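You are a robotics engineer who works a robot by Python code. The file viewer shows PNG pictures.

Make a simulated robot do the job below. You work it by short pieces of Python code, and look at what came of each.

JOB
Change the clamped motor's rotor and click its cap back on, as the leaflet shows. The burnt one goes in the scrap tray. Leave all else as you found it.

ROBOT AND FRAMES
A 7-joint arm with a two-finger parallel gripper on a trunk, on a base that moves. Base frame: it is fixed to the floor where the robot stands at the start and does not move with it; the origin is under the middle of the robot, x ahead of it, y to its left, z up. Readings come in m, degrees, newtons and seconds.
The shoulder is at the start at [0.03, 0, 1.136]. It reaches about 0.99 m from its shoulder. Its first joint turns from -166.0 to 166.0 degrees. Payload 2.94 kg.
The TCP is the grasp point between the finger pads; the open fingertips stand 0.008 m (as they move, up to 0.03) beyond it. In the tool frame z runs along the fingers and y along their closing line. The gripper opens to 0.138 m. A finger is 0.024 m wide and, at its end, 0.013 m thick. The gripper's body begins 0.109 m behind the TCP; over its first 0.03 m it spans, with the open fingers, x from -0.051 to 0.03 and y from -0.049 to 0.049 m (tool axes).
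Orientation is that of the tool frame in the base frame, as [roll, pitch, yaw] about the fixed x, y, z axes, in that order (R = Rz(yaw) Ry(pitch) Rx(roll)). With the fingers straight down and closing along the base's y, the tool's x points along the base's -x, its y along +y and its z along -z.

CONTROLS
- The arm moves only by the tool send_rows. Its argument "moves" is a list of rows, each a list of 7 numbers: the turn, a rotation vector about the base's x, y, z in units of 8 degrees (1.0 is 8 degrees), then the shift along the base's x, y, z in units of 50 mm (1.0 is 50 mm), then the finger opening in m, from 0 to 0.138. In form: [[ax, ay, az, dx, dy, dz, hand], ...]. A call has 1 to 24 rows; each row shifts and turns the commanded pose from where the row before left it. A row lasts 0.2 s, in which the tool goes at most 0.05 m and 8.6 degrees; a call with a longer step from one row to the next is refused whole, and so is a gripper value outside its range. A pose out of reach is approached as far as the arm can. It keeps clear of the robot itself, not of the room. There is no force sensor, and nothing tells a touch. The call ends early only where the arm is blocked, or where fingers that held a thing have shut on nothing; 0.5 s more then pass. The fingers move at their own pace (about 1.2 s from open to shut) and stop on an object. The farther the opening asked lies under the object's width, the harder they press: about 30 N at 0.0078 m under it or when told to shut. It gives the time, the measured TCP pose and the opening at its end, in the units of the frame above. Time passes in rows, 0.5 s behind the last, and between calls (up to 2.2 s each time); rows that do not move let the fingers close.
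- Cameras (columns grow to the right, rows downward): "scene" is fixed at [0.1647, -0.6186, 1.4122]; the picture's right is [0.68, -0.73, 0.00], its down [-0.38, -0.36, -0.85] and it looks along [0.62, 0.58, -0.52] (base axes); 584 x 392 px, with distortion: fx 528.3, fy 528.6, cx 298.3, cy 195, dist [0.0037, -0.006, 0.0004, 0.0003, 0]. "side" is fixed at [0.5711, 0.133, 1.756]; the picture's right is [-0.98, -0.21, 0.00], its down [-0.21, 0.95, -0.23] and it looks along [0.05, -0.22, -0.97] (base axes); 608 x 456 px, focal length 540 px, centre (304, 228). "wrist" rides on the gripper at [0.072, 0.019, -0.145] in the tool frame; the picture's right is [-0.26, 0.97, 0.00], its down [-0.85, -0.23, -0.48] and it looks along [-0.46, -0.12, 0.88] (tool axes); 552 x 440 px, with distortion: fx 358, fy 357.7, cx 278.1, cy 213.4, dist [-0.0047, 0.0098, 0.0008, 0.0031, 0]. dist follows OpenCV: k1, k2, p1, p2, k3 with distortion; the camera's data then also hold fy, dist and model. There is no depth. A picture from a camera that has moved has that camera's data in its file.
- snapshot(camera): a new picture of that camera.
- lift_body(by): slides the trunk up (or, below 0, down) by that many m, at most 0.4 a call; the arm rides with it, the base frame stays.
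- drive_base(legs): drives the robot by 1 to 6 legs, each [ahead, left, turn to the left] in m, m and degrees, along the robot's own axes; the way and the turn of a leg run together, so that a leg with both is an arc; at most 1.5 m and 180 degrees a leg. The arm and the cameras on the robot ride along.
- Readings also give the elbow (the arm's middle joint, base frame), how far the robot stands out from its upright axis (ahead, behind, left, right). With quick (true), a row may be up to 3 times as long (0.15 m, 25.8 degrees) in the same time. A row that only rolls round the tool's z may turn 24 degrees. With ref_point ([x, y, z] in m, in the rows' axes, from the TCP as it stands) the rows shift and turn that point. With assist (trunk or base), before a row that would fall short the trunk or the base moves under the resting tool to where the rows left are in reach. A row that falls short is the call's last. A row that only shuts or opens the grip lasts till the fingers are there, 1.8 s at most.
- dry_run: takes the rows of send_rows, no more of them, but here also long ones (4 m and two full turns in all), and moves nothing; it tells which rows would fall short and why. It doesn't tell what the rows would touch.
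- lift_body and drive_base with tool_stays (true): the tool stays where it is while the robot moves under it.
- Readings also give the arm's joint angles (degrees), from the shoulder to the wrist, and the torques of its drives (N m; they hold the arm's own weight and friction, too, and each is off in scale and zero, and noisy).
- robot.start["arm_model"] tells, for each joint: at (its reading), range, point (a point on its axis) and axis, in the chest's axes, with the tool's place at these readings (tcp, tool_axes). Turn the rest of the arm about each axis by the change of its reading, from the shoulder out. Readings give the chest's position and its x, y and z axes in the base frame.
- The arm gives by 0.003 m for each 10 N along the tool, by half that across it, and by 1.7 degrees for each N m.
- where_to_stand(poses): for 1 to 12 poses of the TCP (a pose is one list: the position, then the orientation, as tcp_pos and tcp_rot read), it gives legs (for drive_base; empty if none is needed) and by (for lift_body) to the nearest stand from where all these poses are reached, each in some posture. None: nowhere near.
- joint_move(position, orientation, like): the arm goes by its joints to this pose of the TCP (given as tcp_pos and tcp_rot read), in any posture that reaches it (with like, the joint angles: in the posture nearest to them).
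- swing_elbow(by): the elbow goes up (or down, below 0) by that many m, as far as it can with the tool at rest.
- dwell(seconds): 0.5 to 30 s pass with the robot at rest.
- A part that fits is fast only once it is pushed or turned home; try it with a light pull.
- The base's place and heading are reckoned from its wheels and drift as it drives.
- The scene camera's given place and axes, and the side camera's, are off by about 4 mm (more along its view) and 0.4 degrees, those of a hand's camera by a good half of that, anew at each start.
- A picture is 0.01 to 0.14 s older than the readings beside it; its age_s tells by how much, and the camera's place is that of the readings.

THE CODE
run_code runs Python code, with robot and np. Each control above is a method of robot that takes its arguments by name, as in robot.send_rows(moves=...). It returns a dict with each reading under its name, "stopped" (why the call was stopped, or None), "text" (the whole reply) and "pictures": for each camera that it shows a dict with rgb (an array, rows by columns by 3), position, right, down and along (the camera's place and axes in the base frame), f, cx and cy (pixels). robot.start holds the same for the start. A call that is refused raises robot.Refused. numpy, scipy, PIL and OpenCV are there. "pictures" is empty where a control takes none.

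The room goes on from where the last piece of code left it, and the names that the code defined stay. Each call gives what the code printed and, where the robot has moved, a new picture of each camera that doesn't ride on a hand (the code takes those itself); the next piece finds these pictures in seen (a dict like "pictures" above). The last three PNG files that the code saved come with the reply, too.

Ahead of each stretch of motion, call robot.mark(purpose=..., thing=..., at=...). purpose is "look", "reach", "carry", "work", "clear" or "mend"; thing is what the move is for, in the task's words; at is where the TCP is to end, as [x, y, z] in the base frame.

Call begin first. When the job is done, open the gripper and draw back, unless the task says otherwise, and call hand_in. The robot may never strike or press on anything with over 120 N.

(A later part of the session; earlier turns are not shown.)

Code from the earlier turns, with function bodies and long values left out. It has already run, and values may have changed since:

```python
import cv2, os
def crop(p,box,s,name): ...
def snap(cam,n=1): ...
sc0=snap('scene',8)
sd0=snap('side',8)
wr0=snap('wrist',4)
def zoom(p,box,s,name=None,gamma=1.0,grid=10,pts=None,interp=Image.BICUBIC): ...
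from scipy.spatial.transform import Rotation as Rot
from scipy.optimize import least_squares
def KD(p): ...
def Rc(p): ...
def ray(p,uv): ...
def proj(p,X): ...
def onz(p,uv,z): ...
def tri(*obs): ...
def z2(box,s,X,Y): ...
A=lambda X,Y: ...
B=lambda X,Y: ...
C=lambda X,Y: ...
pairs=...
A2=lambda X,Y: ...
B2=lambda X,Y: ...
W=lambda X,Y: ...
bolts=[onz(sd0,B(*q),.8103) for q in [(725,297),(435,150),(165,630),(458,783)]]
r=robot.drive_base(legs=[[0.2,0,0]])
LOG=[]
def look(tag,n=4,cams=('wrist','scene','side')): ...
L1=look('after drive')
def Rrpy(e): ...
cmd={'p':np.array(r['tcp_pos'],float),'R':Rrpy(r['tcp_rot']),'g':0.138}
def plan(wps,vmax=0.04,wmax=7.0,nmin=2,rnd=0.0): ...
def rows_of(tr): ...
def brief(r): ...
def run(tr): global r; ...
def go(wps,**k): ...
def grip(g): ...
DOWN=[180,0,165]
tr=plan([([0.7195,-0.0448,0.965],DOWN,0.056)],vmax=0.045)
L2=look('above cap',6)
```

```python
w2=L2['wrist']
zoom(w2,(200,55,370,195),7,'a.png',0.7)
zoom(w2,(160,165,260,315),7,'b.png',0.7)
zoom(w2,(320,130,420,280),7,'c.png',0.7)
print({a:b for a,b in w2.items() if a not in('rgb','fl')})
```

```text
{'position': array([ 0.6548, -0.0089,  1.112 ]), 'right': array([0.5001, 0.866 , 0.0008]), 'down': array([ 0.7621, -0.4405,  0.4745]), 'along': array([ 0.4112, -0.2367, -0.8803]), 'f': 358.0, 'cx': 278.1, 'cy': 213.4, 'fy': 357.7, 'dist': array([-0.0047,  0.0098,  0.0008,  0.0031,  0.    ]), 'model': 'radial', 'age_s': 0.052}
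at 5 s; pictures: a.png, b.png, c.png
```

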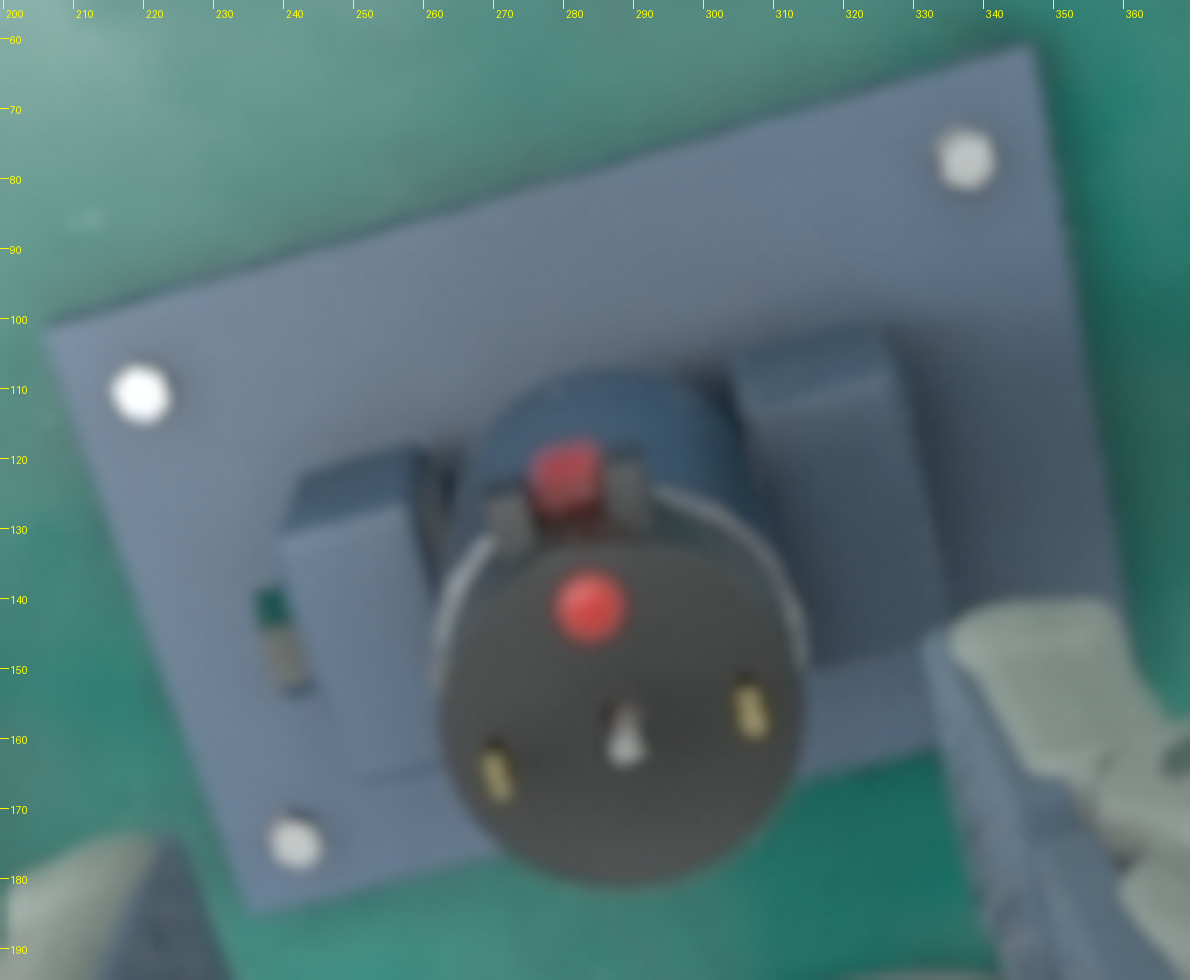

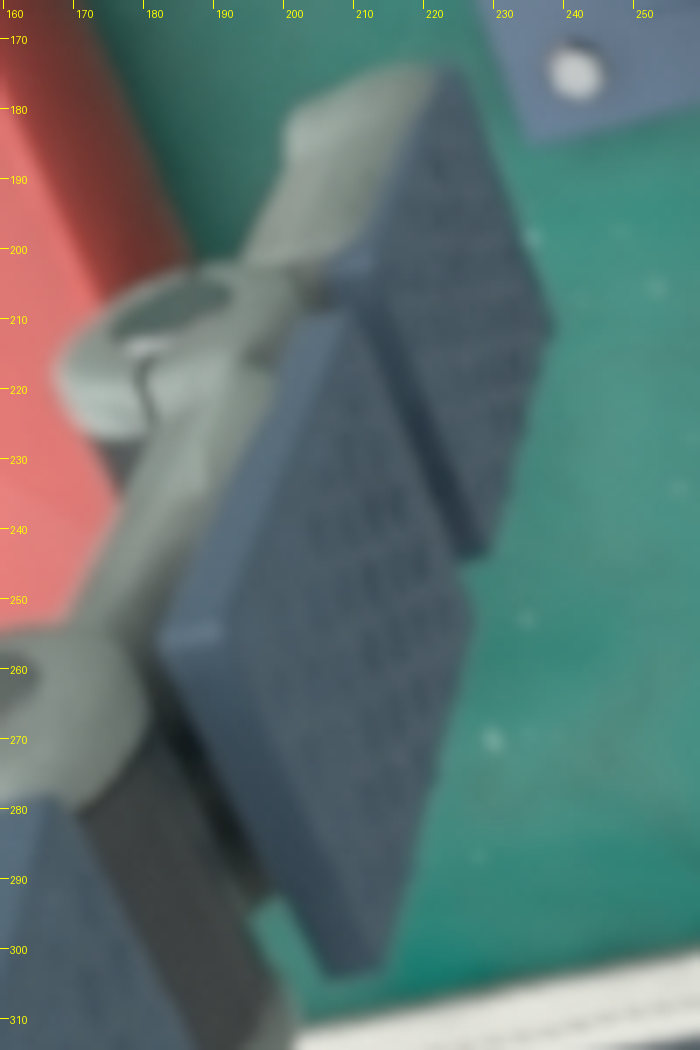

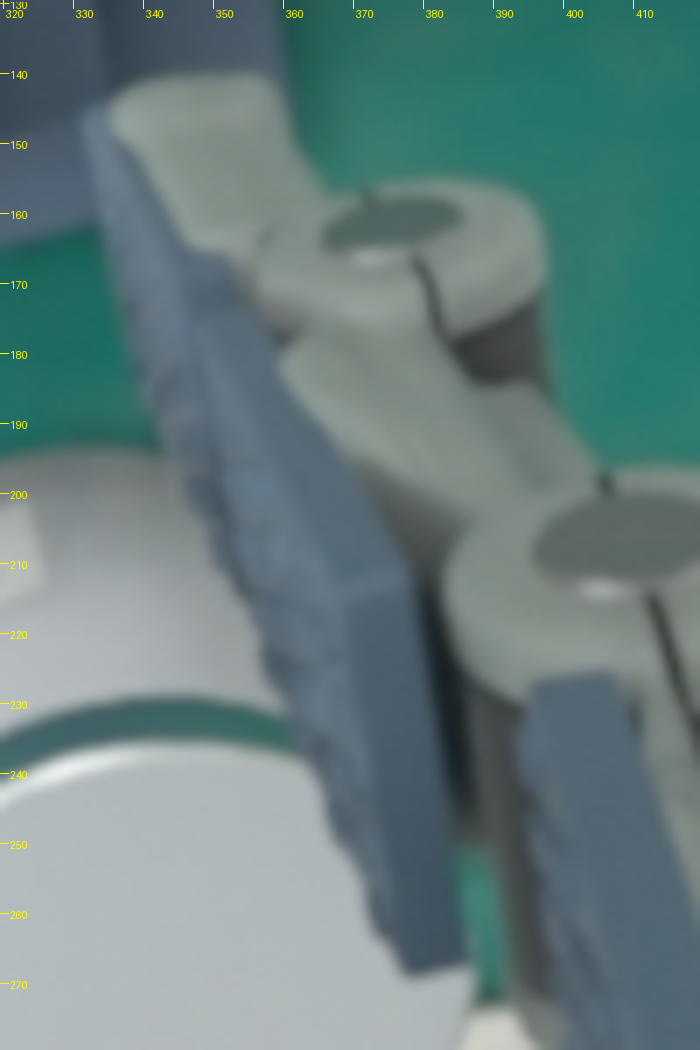

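```python
def camtool(p,rr):
    R=Rrpy(rr['tcp_rot']); return R.inv().apply(p['position']-np.array(rr['tcp_pos'])), Rc(p)@R.as_matrix()
for p,rr in [(wr0,robot.start),(L1['wrist'],L1['r']),(w2,L2['r'])]:
    a,b=camtool(p,rr); print(a,b.ravel())
# nominal camera in the tool frame
az=np.radians(15); tl=np.radians(28.4)
al=np.array([-np.sin(tl)*np.cos(az),-np.sin(tl)*np.sin(az),np.cos(tl)]); ri=np.array([-np.sin(az),np.cos(az),0]); 
TC={k:w2[k] for k in('f','fy','cx','cy','dist')}; TC.update(position=np.array([0.0715,0.0192,-0.145]),right=ri,down=np.cross(al,ri),along=al); print(Rc(TC).ravel())
def onplane(p,uv,ax,v):
    o,d=ray(p,uv); return o+d*(v-o[ax])/d[ax]
Wa=lambda X,Y:z2((200,55),7,X,Y);Wb=lambda X,Y:z2((160,165),7,X,Y);Wc=lambda X,Y:z2((320,130),7,X,Y)
for n,uv in {'L tip near':Wb(459,62),'L tip far':Wb(556,328),'L top far':Wb(490,556),'L top near':Wb(372,255),'L2 top near':Wb(220,630),'L2 top far':Wb(383,973)}.items(): print(n,onplane(TC,uv,1,-0.02815))
for z in (0.024,0.027,0.03):
    print(z,[onz(TC,uv,z) for uv in (Wb(459,62),Wb(556,328),Wc(80,112),Wc(142,385))])
for z in (-0.03,-0.035):
    print(z,[onz(TC,uv,z) for uv in (Wb(220,630),Wb(383,973),Wc(342,590),Wc(405,980))])
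buv=[Wa(141,394),Wa(295,843),None,Wa(966,159)]
for b,uv in zip(bolts,buv):
    if uv: print(b,onz(w2,uv,.8103))
print('tip',onz(w2,Wa(626,748),.8917),'dot',onz(w2,Wa(590,607),.8835),'cap',onz(w2,Wa(622,715),.883))
# fingertips in the scene camera
S=lambda X,Y:z2((200,120),7,X,Y)
R=Rrpy(L2['r']['tcp_rot']); t=np.array(L2['r']['tcp_pos'])
for z in (0.02,0.025,0.03):
    print(z,proj(sc0,t+R.apply([[.012,.028,z],[-.012,.028,z],[.012,-.028,z],[.012,-.041,z],[-.012,-.041,z]])).ravel())
print(S(410,444),S(490,429),S(524,548),S(538,565),S(631,543))
zoom(L2['side'],(170,170,300,290),8,'a.png',0.7)
```

```text
[ 0.0707  0.0185 -0.1458] [-0.2603  0.9655 -0.0004 -0.8486 -0.229  -0.477  -0.4606 -0.1238  0.8789]
[ 0.0706  0.0176 -0.1453] [-0.2593  0.9658  0.0016 -0.8491 -0.2272 -0.4769 -0.4602 -0.125   0.879 ]
[ 0.0692  0.0202 -0.1467] [-0.2623  0.965   0.0014 -0.8502 -0.2304 -0.4734 -0.4565 -0.1253  0.8808]
[-0.2588  0.9659 -0.     -0.8497 -0.2277 -0.4756 -0.4594 -0.1231  0.8796]
L tip near [ 0.0075 -0.0282  0.0384]
L tip far [-0.0172 -0.0282  0.0386]
L top far [-0.0144 -0.0282  0.0001]
L top near [ 0.0095 -0.0282  0.0003]
L2 top near [ 0.0108 -0.0282 -0.0436]
L2 top far [-0.0126 -0.0282 -0.0432]
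0.024 [array([ 0.0125, -0.0244,  0.024 ]), array([-0.0101, -0.0244,  0.024 ]), array([0.0129, 0.0301, 0.024 ]), array([-0.0086,  0.0305,  0.024 ])]
0.027 [array([ 0.0114, -0.0252,  0.027 ]), array([-0.0116, -0.0252,  0.027 ]), array([0.0119, 0.0303, 0.027 ]), array([-0.0101,  0.0307,  0.027 ])]
0.03 [array([ 0.0104, -0.026 ,  0.03  ]), array([-0.013 , -0.0259,  0.03  ]), array([0.0108, 0.0305, 0.03  ]), array([-0.0115,  0.0309,  0.03  ])]
-0.03 [array([ 0.0026, -0.0345, -0.03  ]), array([-0.0234, -0.0343, -0.03  ]), array([ 0.0028,  0.0349, -0.03  ]), array([-0.0233,  0.0347, -0.03  ])]
-0.035 [array([ 0.0056, -0.0321, -0.035 ]), array([-0.0193, -0.032 , -0.035 ]), array([ 0.0058,  0.0342, -0.035 ]), array([-0.0192,  0.034 , -0.035 ])]
[ 0.6777 -0.0851  0.8103] [ 0.6875 -0.0837  0.8103]
[ 0.7353 -0.1007  0.8103] [ 0.7449 -0.0988  0.8103]
[0.7038 0.0111 0.8103] [0.7127 0.0122 0.8103]
tip [ 0.728  -0.0429  0.8917] dot [ 0.7169 -0.0403  0.8835] cap [ 0.7278 -0.0429  0.883 ]
0.02 [260.7835 180.6921 272.55   177.1176 276.6614 194.6931 280.5545 198.1261 292.735  194.1421]
0.025 [260.8896 183.1302 272.6225 179.5377 276.7261 197.2002 280.6084 200.6496 292.7528 196.6467]
0.03 [260.9951 185.5548 272.6946 181.9444 276.7903 199.6927 280.662  203.1582 292.7705 199.1368]
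(258.07142857142856, 182.92857142857144) (269.5, 180.78571428571428) (274.3571428571429, 197.78571428571428) (276.3571428571429, 200.21428571428572) (289.6428571428571, 197.07142857142856)
at 5 s; pictures: a.png
```

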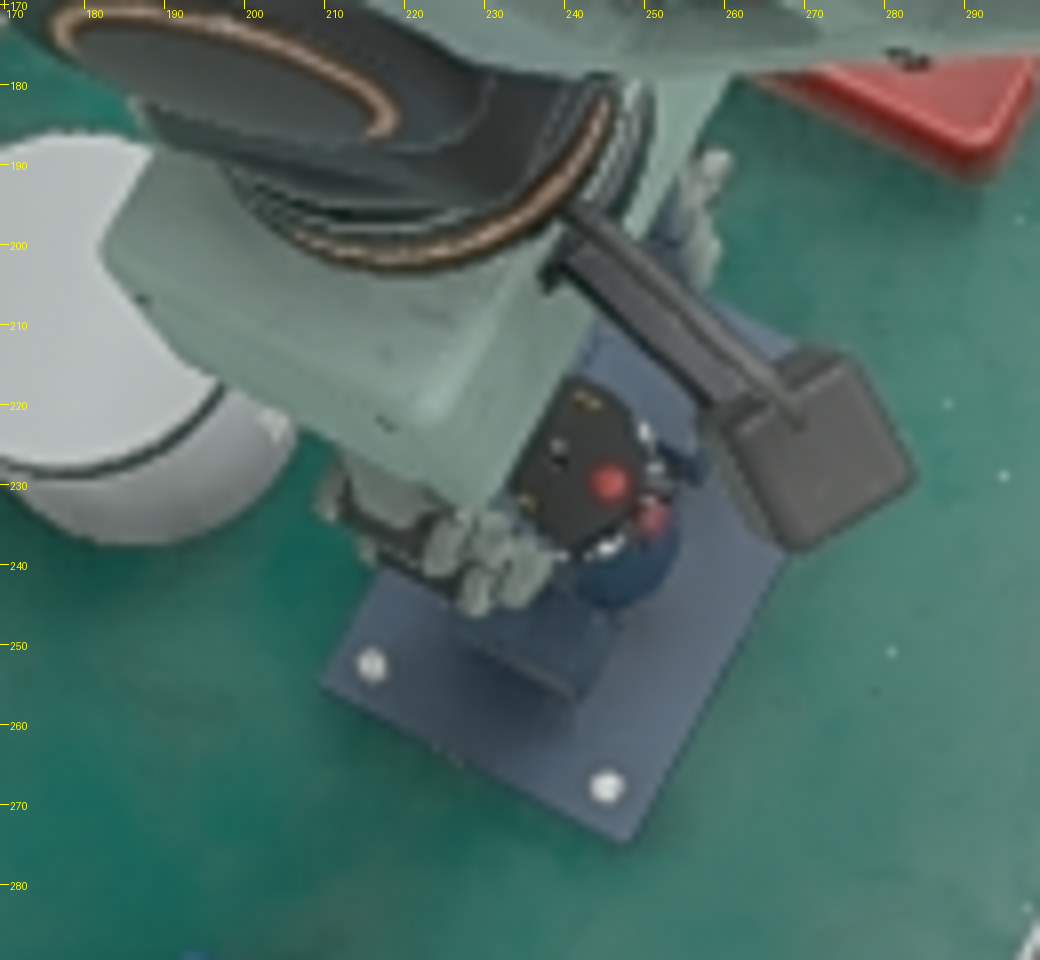

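```python
def blob(p,uv,rad=7,mode='bright'):
    x0,y0=int(round(uv[0])),int(round(uv[1])); a=p['fl'][y0-rad:y0+rad+1,x0-rad:x0+rad+1]
    v=a[...,0] if mode=='bright' else a[...,0]-a[...,1]
    v=cv2.resize(v,None,fx=8,fy=8,interpolation=cv2.INTER_CUBIC)
    c=v.shape[0]//2; hi=np.median(v[c-10:c+10,c-10:c+10]); lo=np.median(np.r_[v[0],v[-1],v[:,0],v[:,-1]])
    n,lab=cv2.connectedComponents((v>(hi+lo)/2).astype(np.uint8)); m=lab==lab[c,c]; ys,xs=np.nonzero(m)
    return np.array([x0-rad+(xs.mean()+.5)/8-.5,y0-rad+(ys.mean()+.5)/8-.5])
# motor frame M: origin on the axis, x to the key, y as tool y, z down; z = -(height)
def Mpt(x,y,h): return np.array([x,y,-h])
BOLT=[Mpt(.0298,-.0498,.8103),Mpt(-.0298,-.0498,.8103),Mpt(-.0298,.0498,.8103),Mpt(.0298,.0498,.8103)]
RM=Rrpy([180,0,164.87]); OM=np.array([0.7195,-0.0448,0])
toM=lambda X:RM.inv().apply(np.array(X)-OM); fromM=lambda X:RM.apply(X)+OM
for k,(a,b) in pairs.items(): print(k,toM(tri((sc0,a),(sd0,b))[0]))
TC['position']=np.array([0.0725,0.0169,-0.146])   # shifted so that the pads lie about the tool's axis
def camM(x):
    R=Rot.from_rotvec(np.radians(x[3:6])); c=dict(TC)
    c.update(position=x[:3]+R.apply(TC['position']),right=R.apply(TC['right']),down=R.apply(TC['down']),along=R.apply(TC['along'])); return c
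def pnp(X,uv,h0,sr=0.3,r0=(0,0,0),sh=0.01,show=True):
    X=np.array(X);uv=np.array(uv)
    f=lambda x:np.r_[(proj(camM(x),X)-uv).ravel()/0.3,(x[3:]-r0)/sr,(x[2]+h0)/sh]
    s=least_squares(f,np.r_[0,0,-h0,0,0,0.],x_scale=[1e-3]*3+[.2]*3)
    if show: print('tool in M',s.x,'res',np.round(s.fun[:-4]*.3,2))
    return s.x
X=[BOLT[0],BOLT[1],BOLT[3],Mpt(0,0,.8917),Mpt(.0116,0,.8835),toM([0.7624,0.0796,0.8086])]
uv=[blob(w2,buv[0]),blob(w2,buv[1]),blob(w2,buv[3]),Wa(626,748),blob(w2,Wa(590,607),8,'red'),blob(w2,(443,99))]
x2=pnp(X,uv,.9654); c2=camM(x2)
for n,q in {'capL':(438,715),'capR':(806,700),'capB':(622,890),'capT':(622,541)}.items(): print(n,onz(c2,Wa(*q),-.883))
for n,q in {'rimL':(432,670),'rimL2':(455,570),'rimR':(808,640),'rimR2':(750,525)}.items(): v=onz(c2,Wa(*q),-.865); print(n,v,np.hypot(*v[:2]))
for n,q in {'lugL':(508,500),'lugR':(625,465),'lugLin':(528,495),'lugRin':(607,470),'keyL':(537,490),'keyR':(604,470)}.items(): print(n,onz(c2,Wa(*q),-.872))
def circ(x,y,h,rad,n=48): 
    a=np.linspace(0,2*np.pi,n,endpoint=False); return np.c_[x+rad*np.cos(a),y+rad*np.sin(a),-h*np.ones(n)]
zoom(L2['scene'],(250,200,305,255),18,'a.png',0.6,pts=proj(sc0,fromM(np.r_[circ(0,0,.883,.018),circ(0,0,.865,.02),circ(0,0,.812,.02)])))
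nb=toM([0.7686,0.115,0.8859])
zoom(L2['scene'],(215,165,270,220),18,'b.png',0.6,pts=proj(sc0,fromM(np.r_[circ(*nb[:2],.8859,.0015,8),circ(*nb[:2],.872,.006,20),circ(*nb[:2],.859,.006,20),circ(*nb[:2],.853,.012),circ(*nb[:2],.827,.0135)])))
```

```text
bolt nr [ 0.0298 -0.0499 -0.81  ]
bolt fr [-0.0296 -0.0497 -0.8108]
shaft tip [ 0.0001 -0.0002 -0.8917]
dot [ 0.0118  0.0002 -0.8835]
plate nr [ 0.0388 -0.059  -0.8074]
plate fr [-0.0386 -0.0593 -0.8087]
key [ 0.0199  0.0001 -0.8655]
new tip [-0.0057  0.1671 -0.8859]
blue bolt [-0.009   0.1313 -0.8086]
blue top nr [ 0.0168  0.1389 -0.8277]
blue top fr [-0.0336  0.1392 -0.8269]
blue top nl [ 0.0165  0.1978 -0.8265]
grey hole [-0.0091  0.3176 -0.8267]
grey bolt [-0.0081  0.2804 -0.8085]
tool in M [ 0.0074 -0.0027 -0.9681 -0.1636  0.5381  0.0276] res [ 0.16 -0.14 -0.25 -0.29 -0.25  0.39 -0.18  0.19  0.3   0.04  0.18 -0.29]
capL [ 0.005  -0.0171 -0.883 ]
capR [-0.0028  0.0175 -0.883 ]
capB [-0.0173 -0.0044 -0.883 ]
capT [ 0.0169  0.0042 -0.883 ]
rimL [ 0.0041 -0.0187 -0.865 ] 0.019185923528043127
rimL2 [ 0.0136 -0.0136 -0.865 ] 0.019201082434053423
rimR [-0.0028  0.0194 -0.865 ] 0.019576037548442275
rimR2 [ 0.0103  0.0163 -0.865 ] 0.019260011183042842
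lugL [ 0.0207 -0.0059 -0.872 ]
lugR [ 0.021   0.0059 -0.872 ]
lugLin [ 0.0207 -0.0039 -0.872 ]
lugRin [ 0.021   0.0041 -0.872 ]
keyL [ 0.0209 -0.0029 -0.872 ]
keyR [ 0.0211  0.0038 -0.872 ]
at 5 s; pictures: a.png, b.png
```

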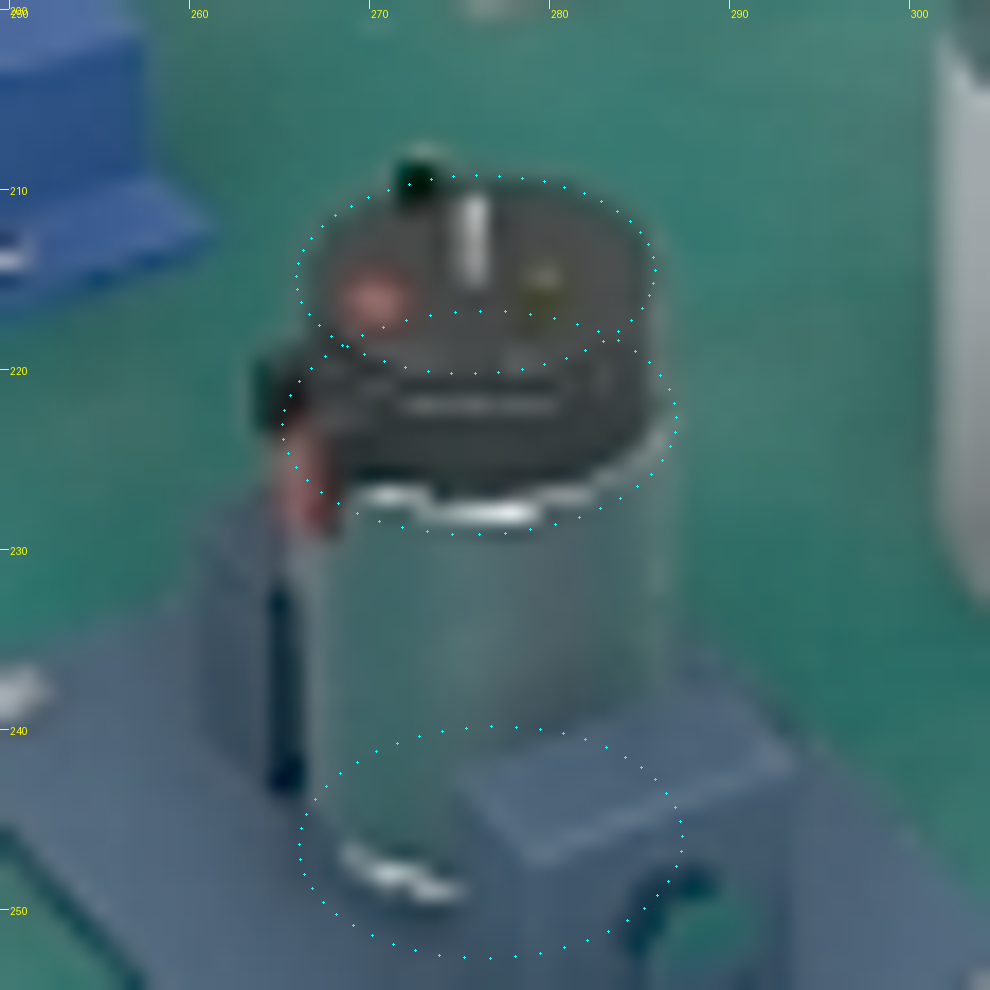

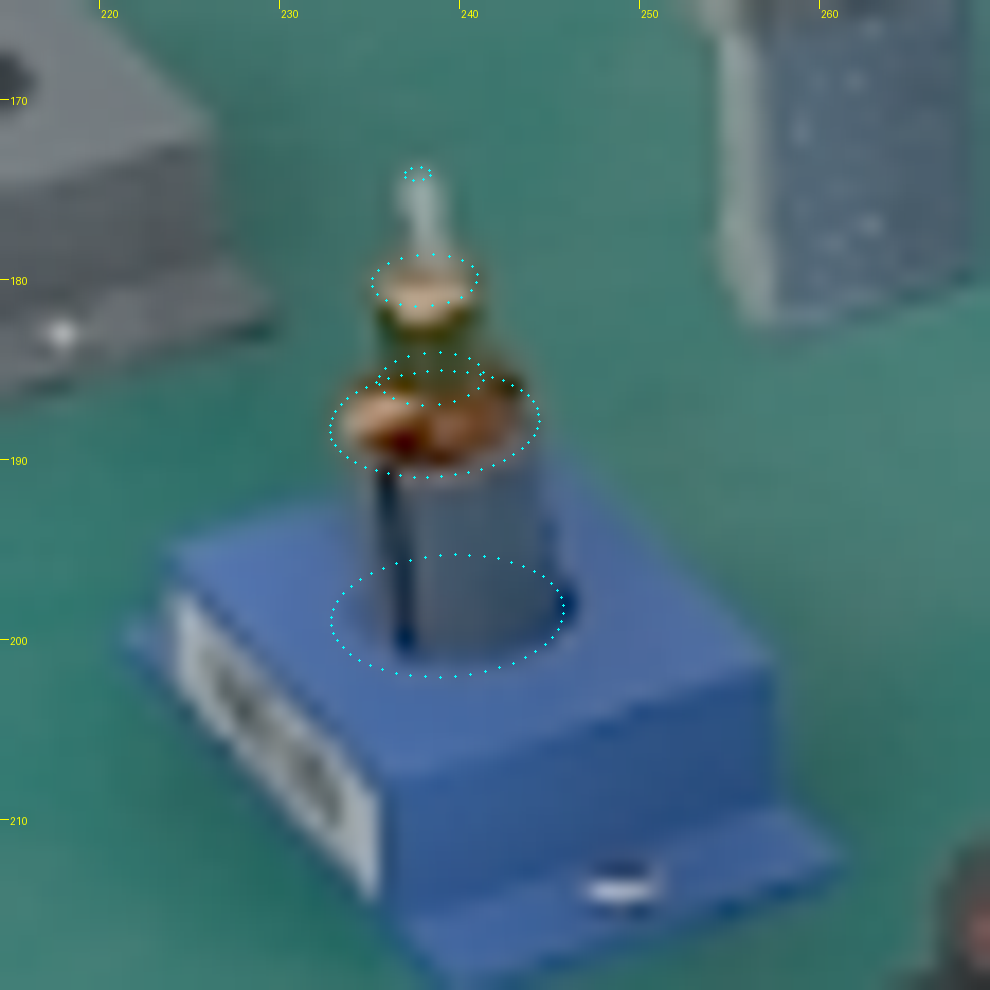

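```python
def inM(p):
    c={k:v for k,v in p.items()}; c.update(position=toM(p['position']),**{k:RM.inv().apply(p[k]) for k in('right','down','along')}); return c
scM,sdM=inM(sc0),inM(sd0)
print(tri((scM,S(410,444)),(c2,Wc(80,112))))
print(tri((scM,S(490,429)),(c2,Wc(142,385))))
print(tri((scM,S(524,550)),(c2,Wb(459,62))))
pts=[onz(c2,uv,-.942) for uv in (Wb(459,62),Wb(556,328),Wc(80,112),Wc(142,385))]; print(np.array(pts))
zoom(L2['scene'],(245,155,300,210),18,'a.png',0.7,pts=proj(scM,pts))
zoom(w2,(425,30,552,140),8,'b.png',0.7)
```

```text
(array([ 0.0206,  0.0252, -0.9432]), [array([-0.09,  0.04]), array([-0.02,  0.36])])
(array([-0.0027,  0.0259, -0.9401]), [array([-0.14,  0.08]), array([0.  , 0.53])])
(array([ 0.0194, -0.0306, -0.9406]), [array([-0.12,  0.06]), array([0.01, 0.44])])
[[ 0.02   -0.0302 -0.942 ]
 [-0.0029 -0.0301 -0.942 ]
 [ 0.0204  0.0254 -0.942 ]
 [-0.0015  0.0258 -0.942 ]]
at 5 s; pictures: a.png, b.png
```

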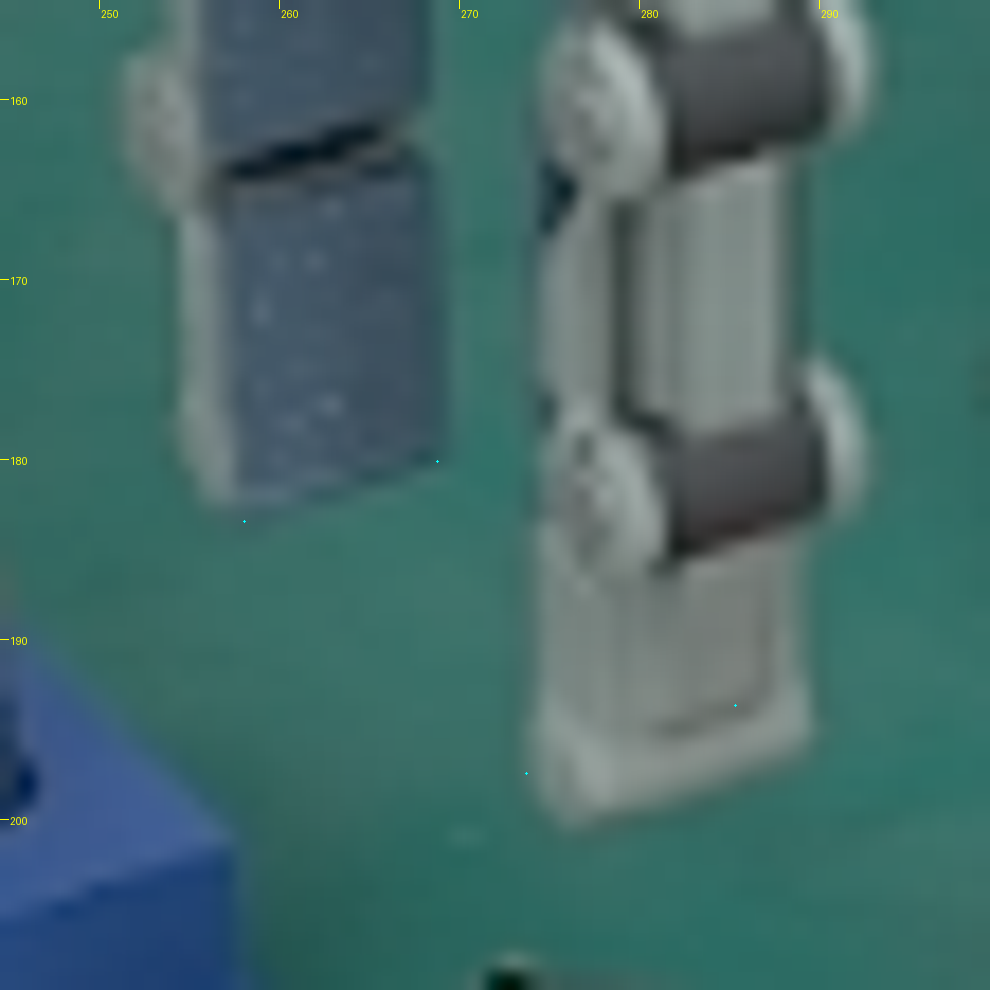

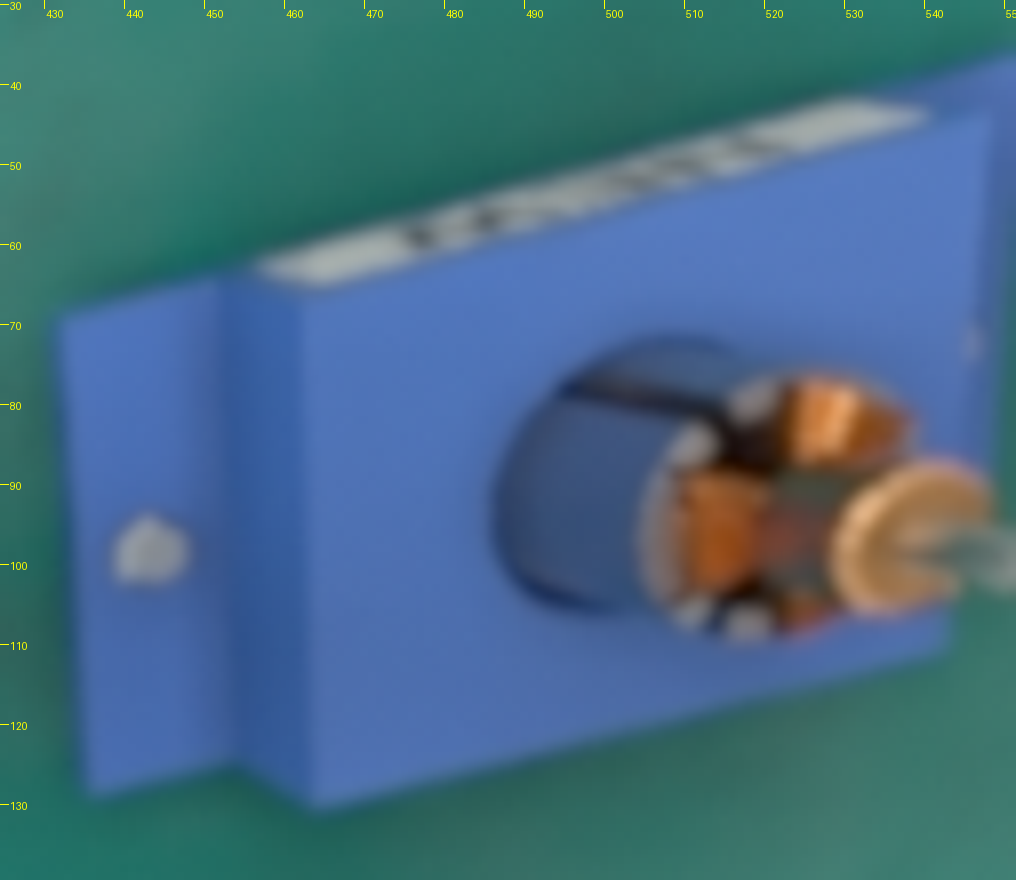

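```python
def dM(x,y,up=0): return RM.apply([x,y,-up])
tgt=cmd['p']+dM(-0.0086,0.0023,-0.0705)
robot.mark(purpose='reach',thing="motor's cap",at=list(map(float,tgt)))
go([(tgt+[0,0,0.035],None,0.052),(tgt,None,0.048)],vmax=0.022)
L3=look('round cap',6); w3=L3['wrist']
zoom(w3,(170,90,400,270),5,'a.png',0.7)
zoom(L3['scene'],(240,185,315,275),12,'b.png',0.7)
```

```text
t 6.4 tcp [0.7278, -0.0455, 0.8956] [-179.6, 0.0, 165.2] g 0.0476 cmd [ 0.7284 -0.0448  0.8945] stopped None 
  q [12.2, 36.2, 9.0, 102.8, -8.4, 41.6, 16.3] tau [-1.62, -18.0, 1.15, -5.4, -0.02, 0.14, -0.24] chest [0.2051, -0.0007, 1.1367]
at 6 s; pictures: scene, side, a.png, b.png
```

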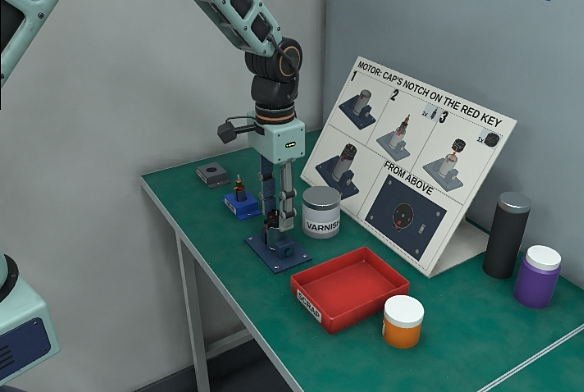

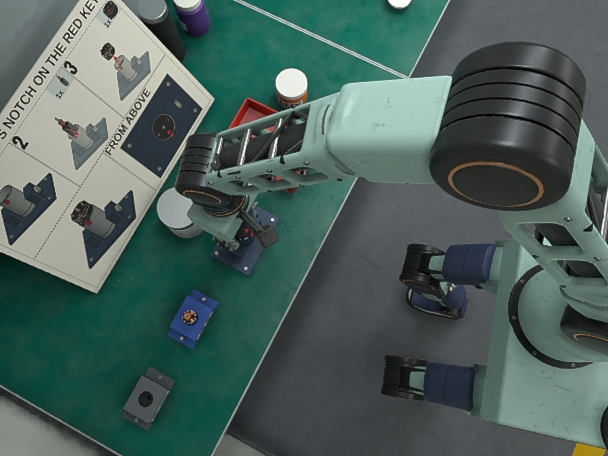

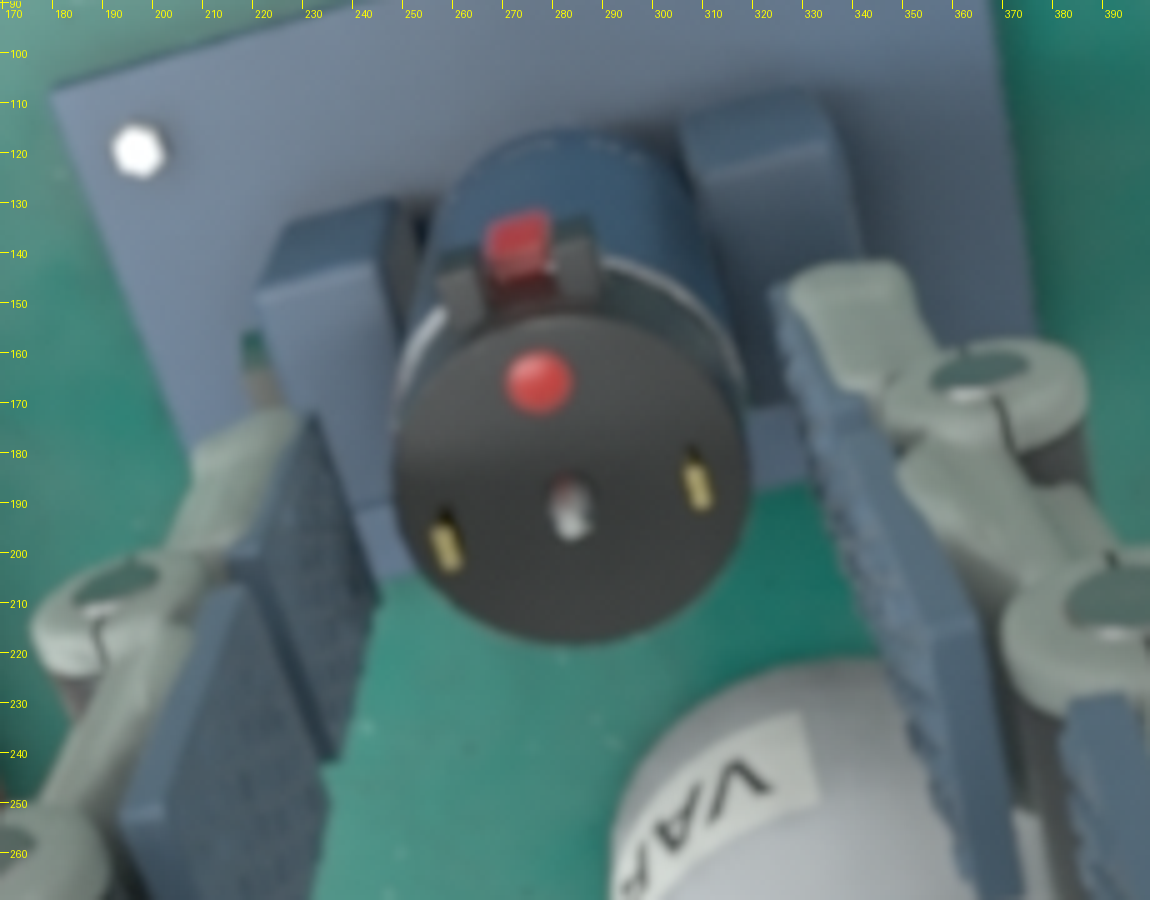

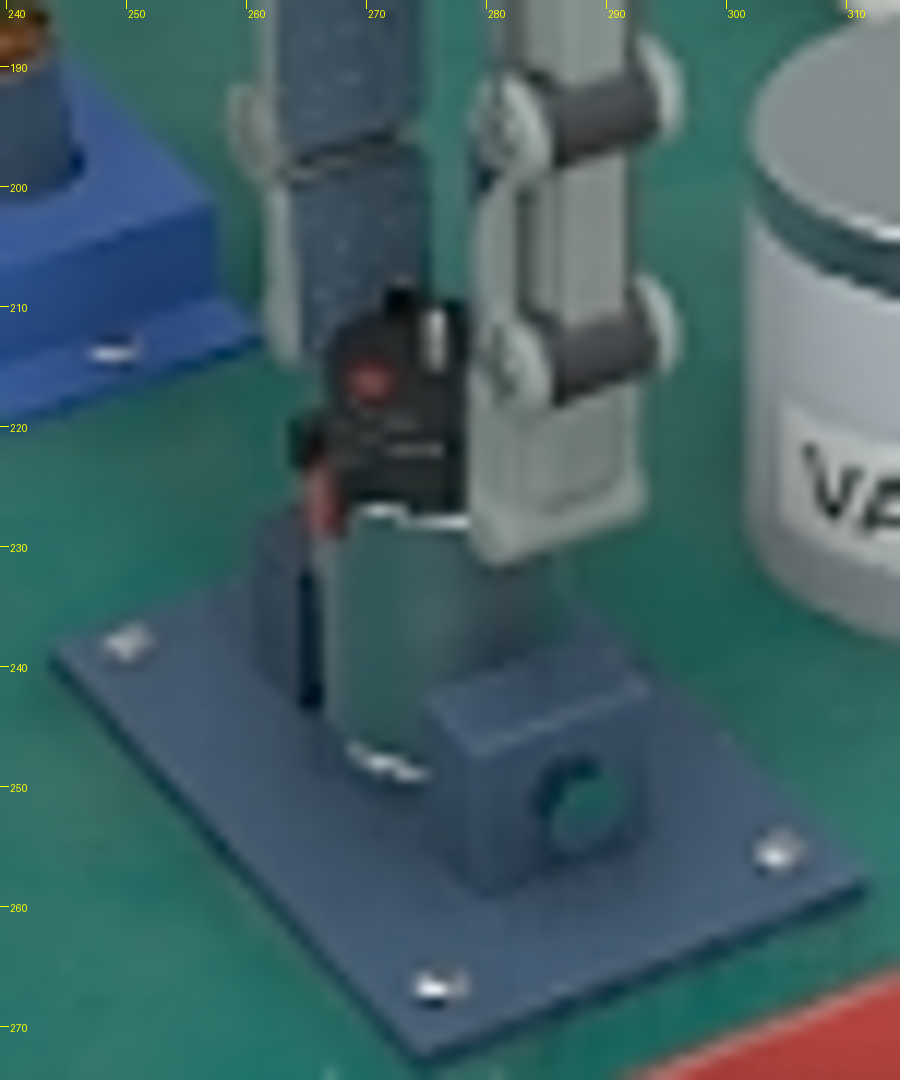

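```python
W3=lambda X,Y:z2((170,90),5,X,Y)
TC['position']=np.array([0.0715,0.0166,-0.146])
X=[BOLT[0],BOLT[3],Mpt(0,0,.8917),Mpt(.0116,0,.8835),toM([0.7624,0.0796,0.8086])]
pr=proj(camM(np.r_[0,0,-.898,0,.5,0]),X); print(pr)
uv=[blob(w3,W3(138,151),9),blob(w3,pr[1],9),W3(572,526),blob(w3,W3(539,381),10,'red'),blob(w3,pr[4],9)]
x3=pnp(X,uv,.898); c3=camM(x3)
for h in (.870,.872): print(np.array([onz(c3,W3(*q),-h) for q in [(314,410),(383,600),(767,291)]]))
zoom(w3,(0,0,552,440),2,'c.png',0.9,grid=50,pts=uv)
```

```text
[[196.9243 121.6035]
 [347.986   79.6371]
 [283.3712 196.754 ]
 [277.0743 168.2005]
 [484.1157 105.9669]]
tool in M [-0.0012 -0.0005 -0.8973  0.1207  0.4155 -0.0635] res [ 0.06 -0.4  -0.57  0.31 -0.02  0.07  0.25  0.08  0.22 -0.13]
[[ 0.0099 -0.0249 -0.87  ]
 [-0.0132 -0.0245 -0.87  ]
 [ 0.0103  0.023  -0.87  ]]
[[ 0.0106 -0.0244 -0.872 ]
 [-0.0122 -0.0241 -0.872 ]
 [ 0.011   0.023  -0.872 ]]
at 6 s; pictures: c.png
```

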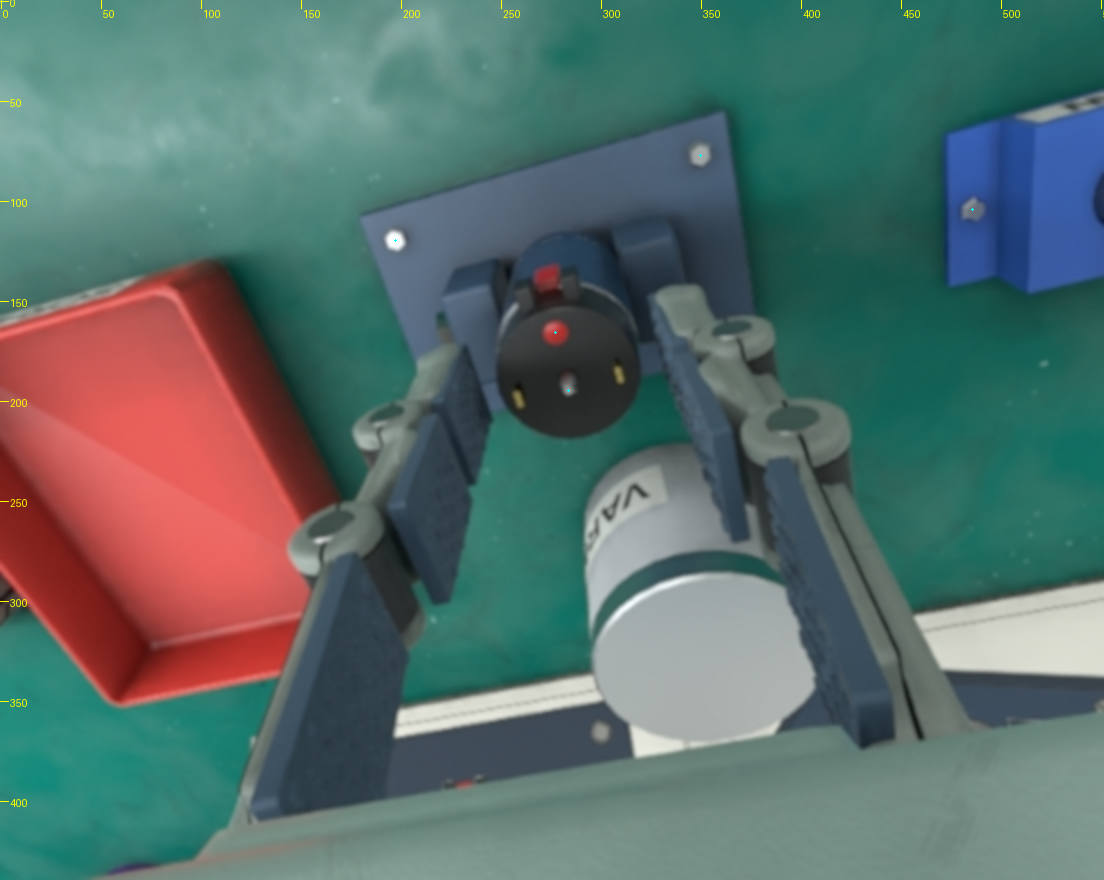

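```python
tgt=cmd['p']+dM(0.0008,0.0005,-0.0007)
run([(tgt,cmd['R'],0.040),(tgt,cmd['R'],0.025),(tgt,cmd['R'],0.025)])
P_CAP=cmd['p'].copy()
L4=look('cap gripped',6); w4=L4['wrist']
zoom(w4,(170,90,400,270),5,'a.png',0.7)
zoom(L4['scene'],(240,185,315,275),12,'b.png',0.7)
uv=[blob(w4,uv[0],9),blob(w4,uv[1],9),blob(w4,uv[3],10,'red'),blob(w4,uv[4],9)]
x4=pnp([X[0],X[1],X[3],X[4]],uv,.897,r0=(0,.45,0)); print(uv)
```

```text
t 7.2 tcp [0.7285, -0.0452, 0.8929] [-179.7, 0.1, 165.2] g 0.0361 cmd [ 0.7278 -0.0441  0.8938] stopped None 
  q [12.1, 36.3, 9.0, 102.9, -8.4, 41.4, 16.3] tau [-1.17, -17.35, 1.03, -5.62, -0.14, 0.16, -0.31] chest [0.2052, -0.0007, 1.1366]
tool in M [-0.0013 -0.     -0.8963  0.0924  0.4632 -0.0601] res [ 0.01 -0.33 -0.63  0.44  0.24 -0.01  0.31 -0.12]
[array([195.88  , 120.3216]), array([349.0541,  77.2915]), array([276.1888, 166.8893]), array([485.583 , 104.6879])]
at 7 s; pictures: scene, side, a.png, b.png
```

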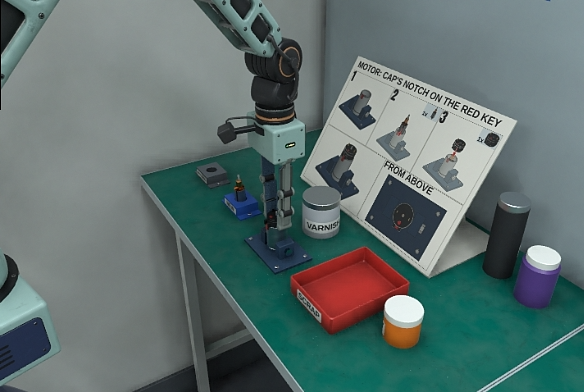

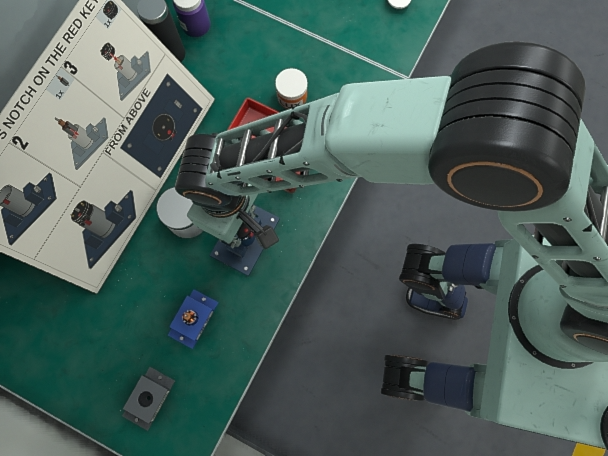

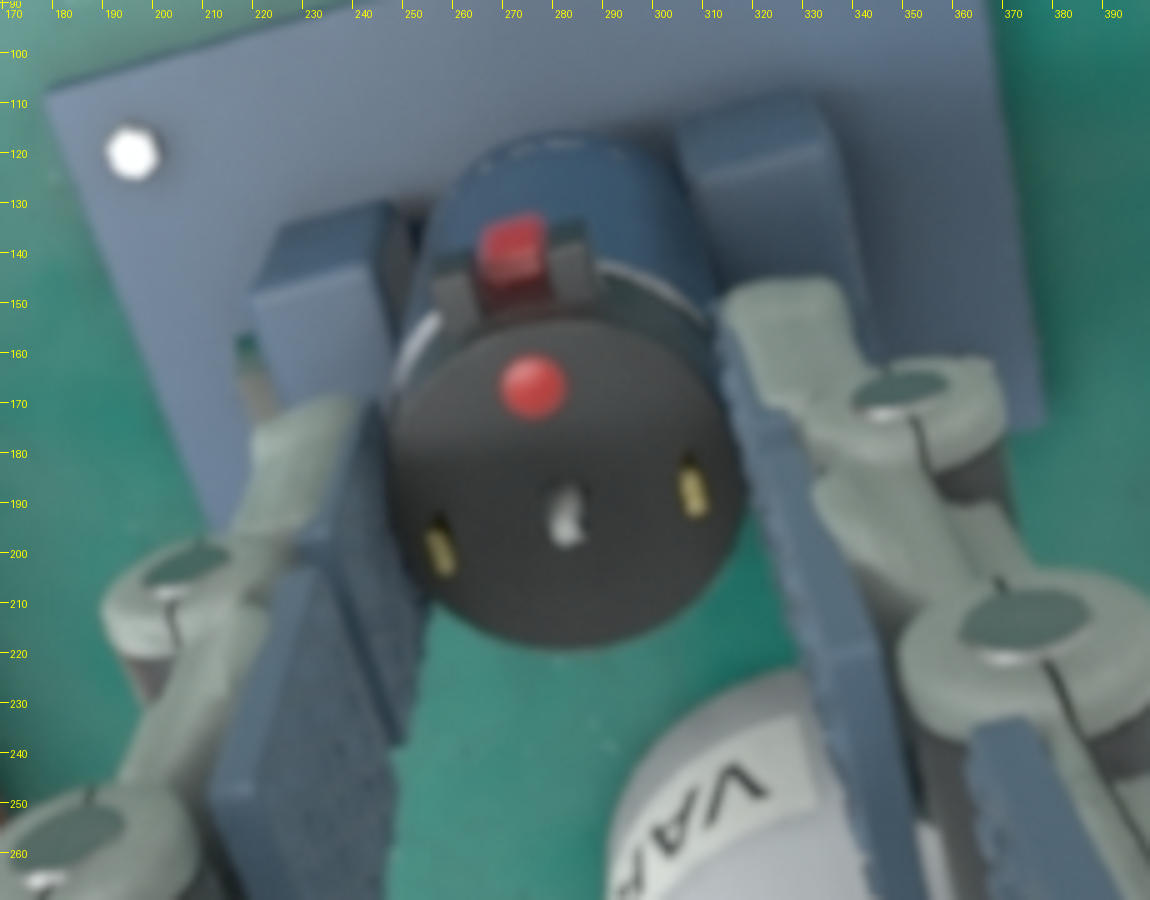

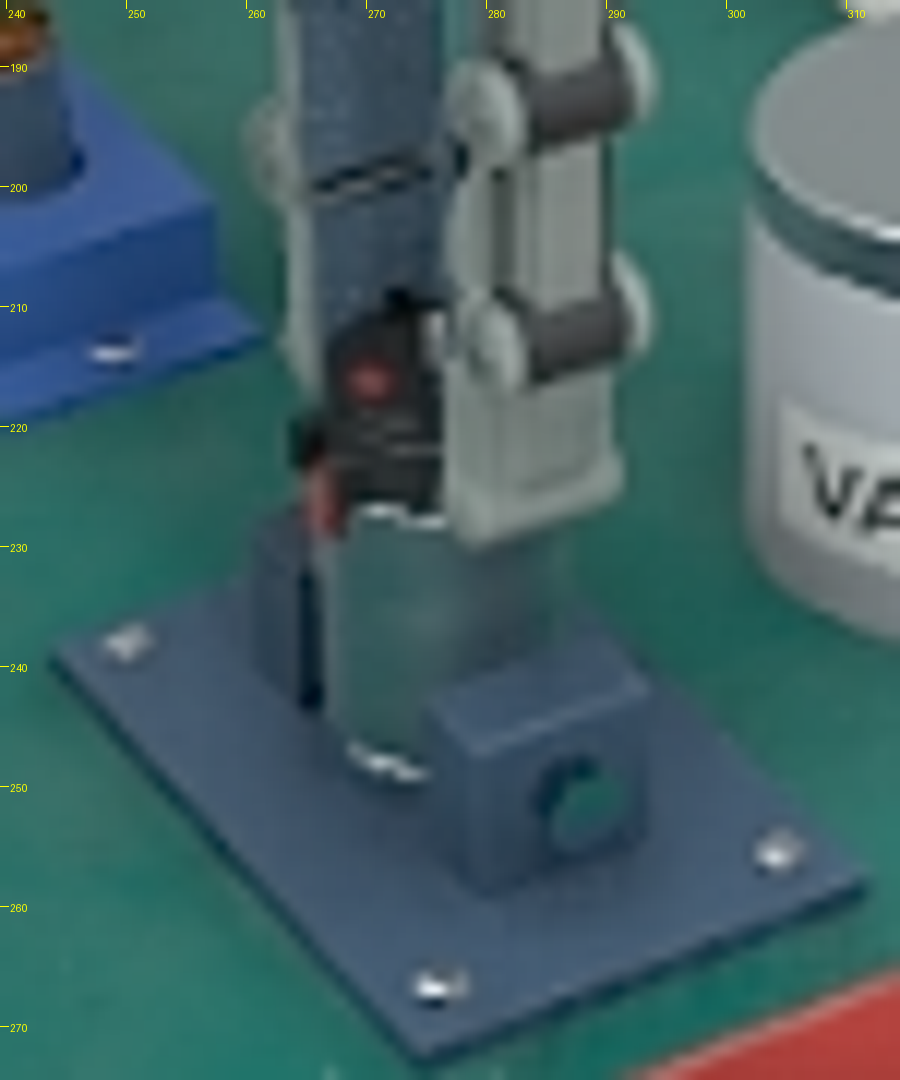

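```python
robot.mark(purpose='work',thing="motor's cap",at=list(map(float,P_CAP+[0,0,0.055])))
run([(P_CAP+[0,0,z],cmd['R'],0.025) for z in (0.002,0.005,0.009,0.014,0.021,0.030,0.040,0.049,0.055)])
L5=look('cap lifted',6); w5=L5['wrist']
zoom(w5,(170,60,400,260),5,'a.png',0.7)
zoom(L5['scene'],(240,170,315,260),12,'b.png',0.6)
```

```text
t 9.5 tcp [0.7283, -0.0466, 0.9488] [-179.6, 0.1, 165.2] g 0.0361 cmd [ 0.7278 -0.0441  0.9488] stopped None 
  q [12.8, 30.7, 9.8, 101.6, -7.0, 48.3, 15.2] tau [-0.79, -16.24, 1.37, -6.53, 0.06, 0.2, -0.33] chest [0.2051, 0.0002, 1.1366]
at 9 s; pictures: scene, side, a.png, b.png
```

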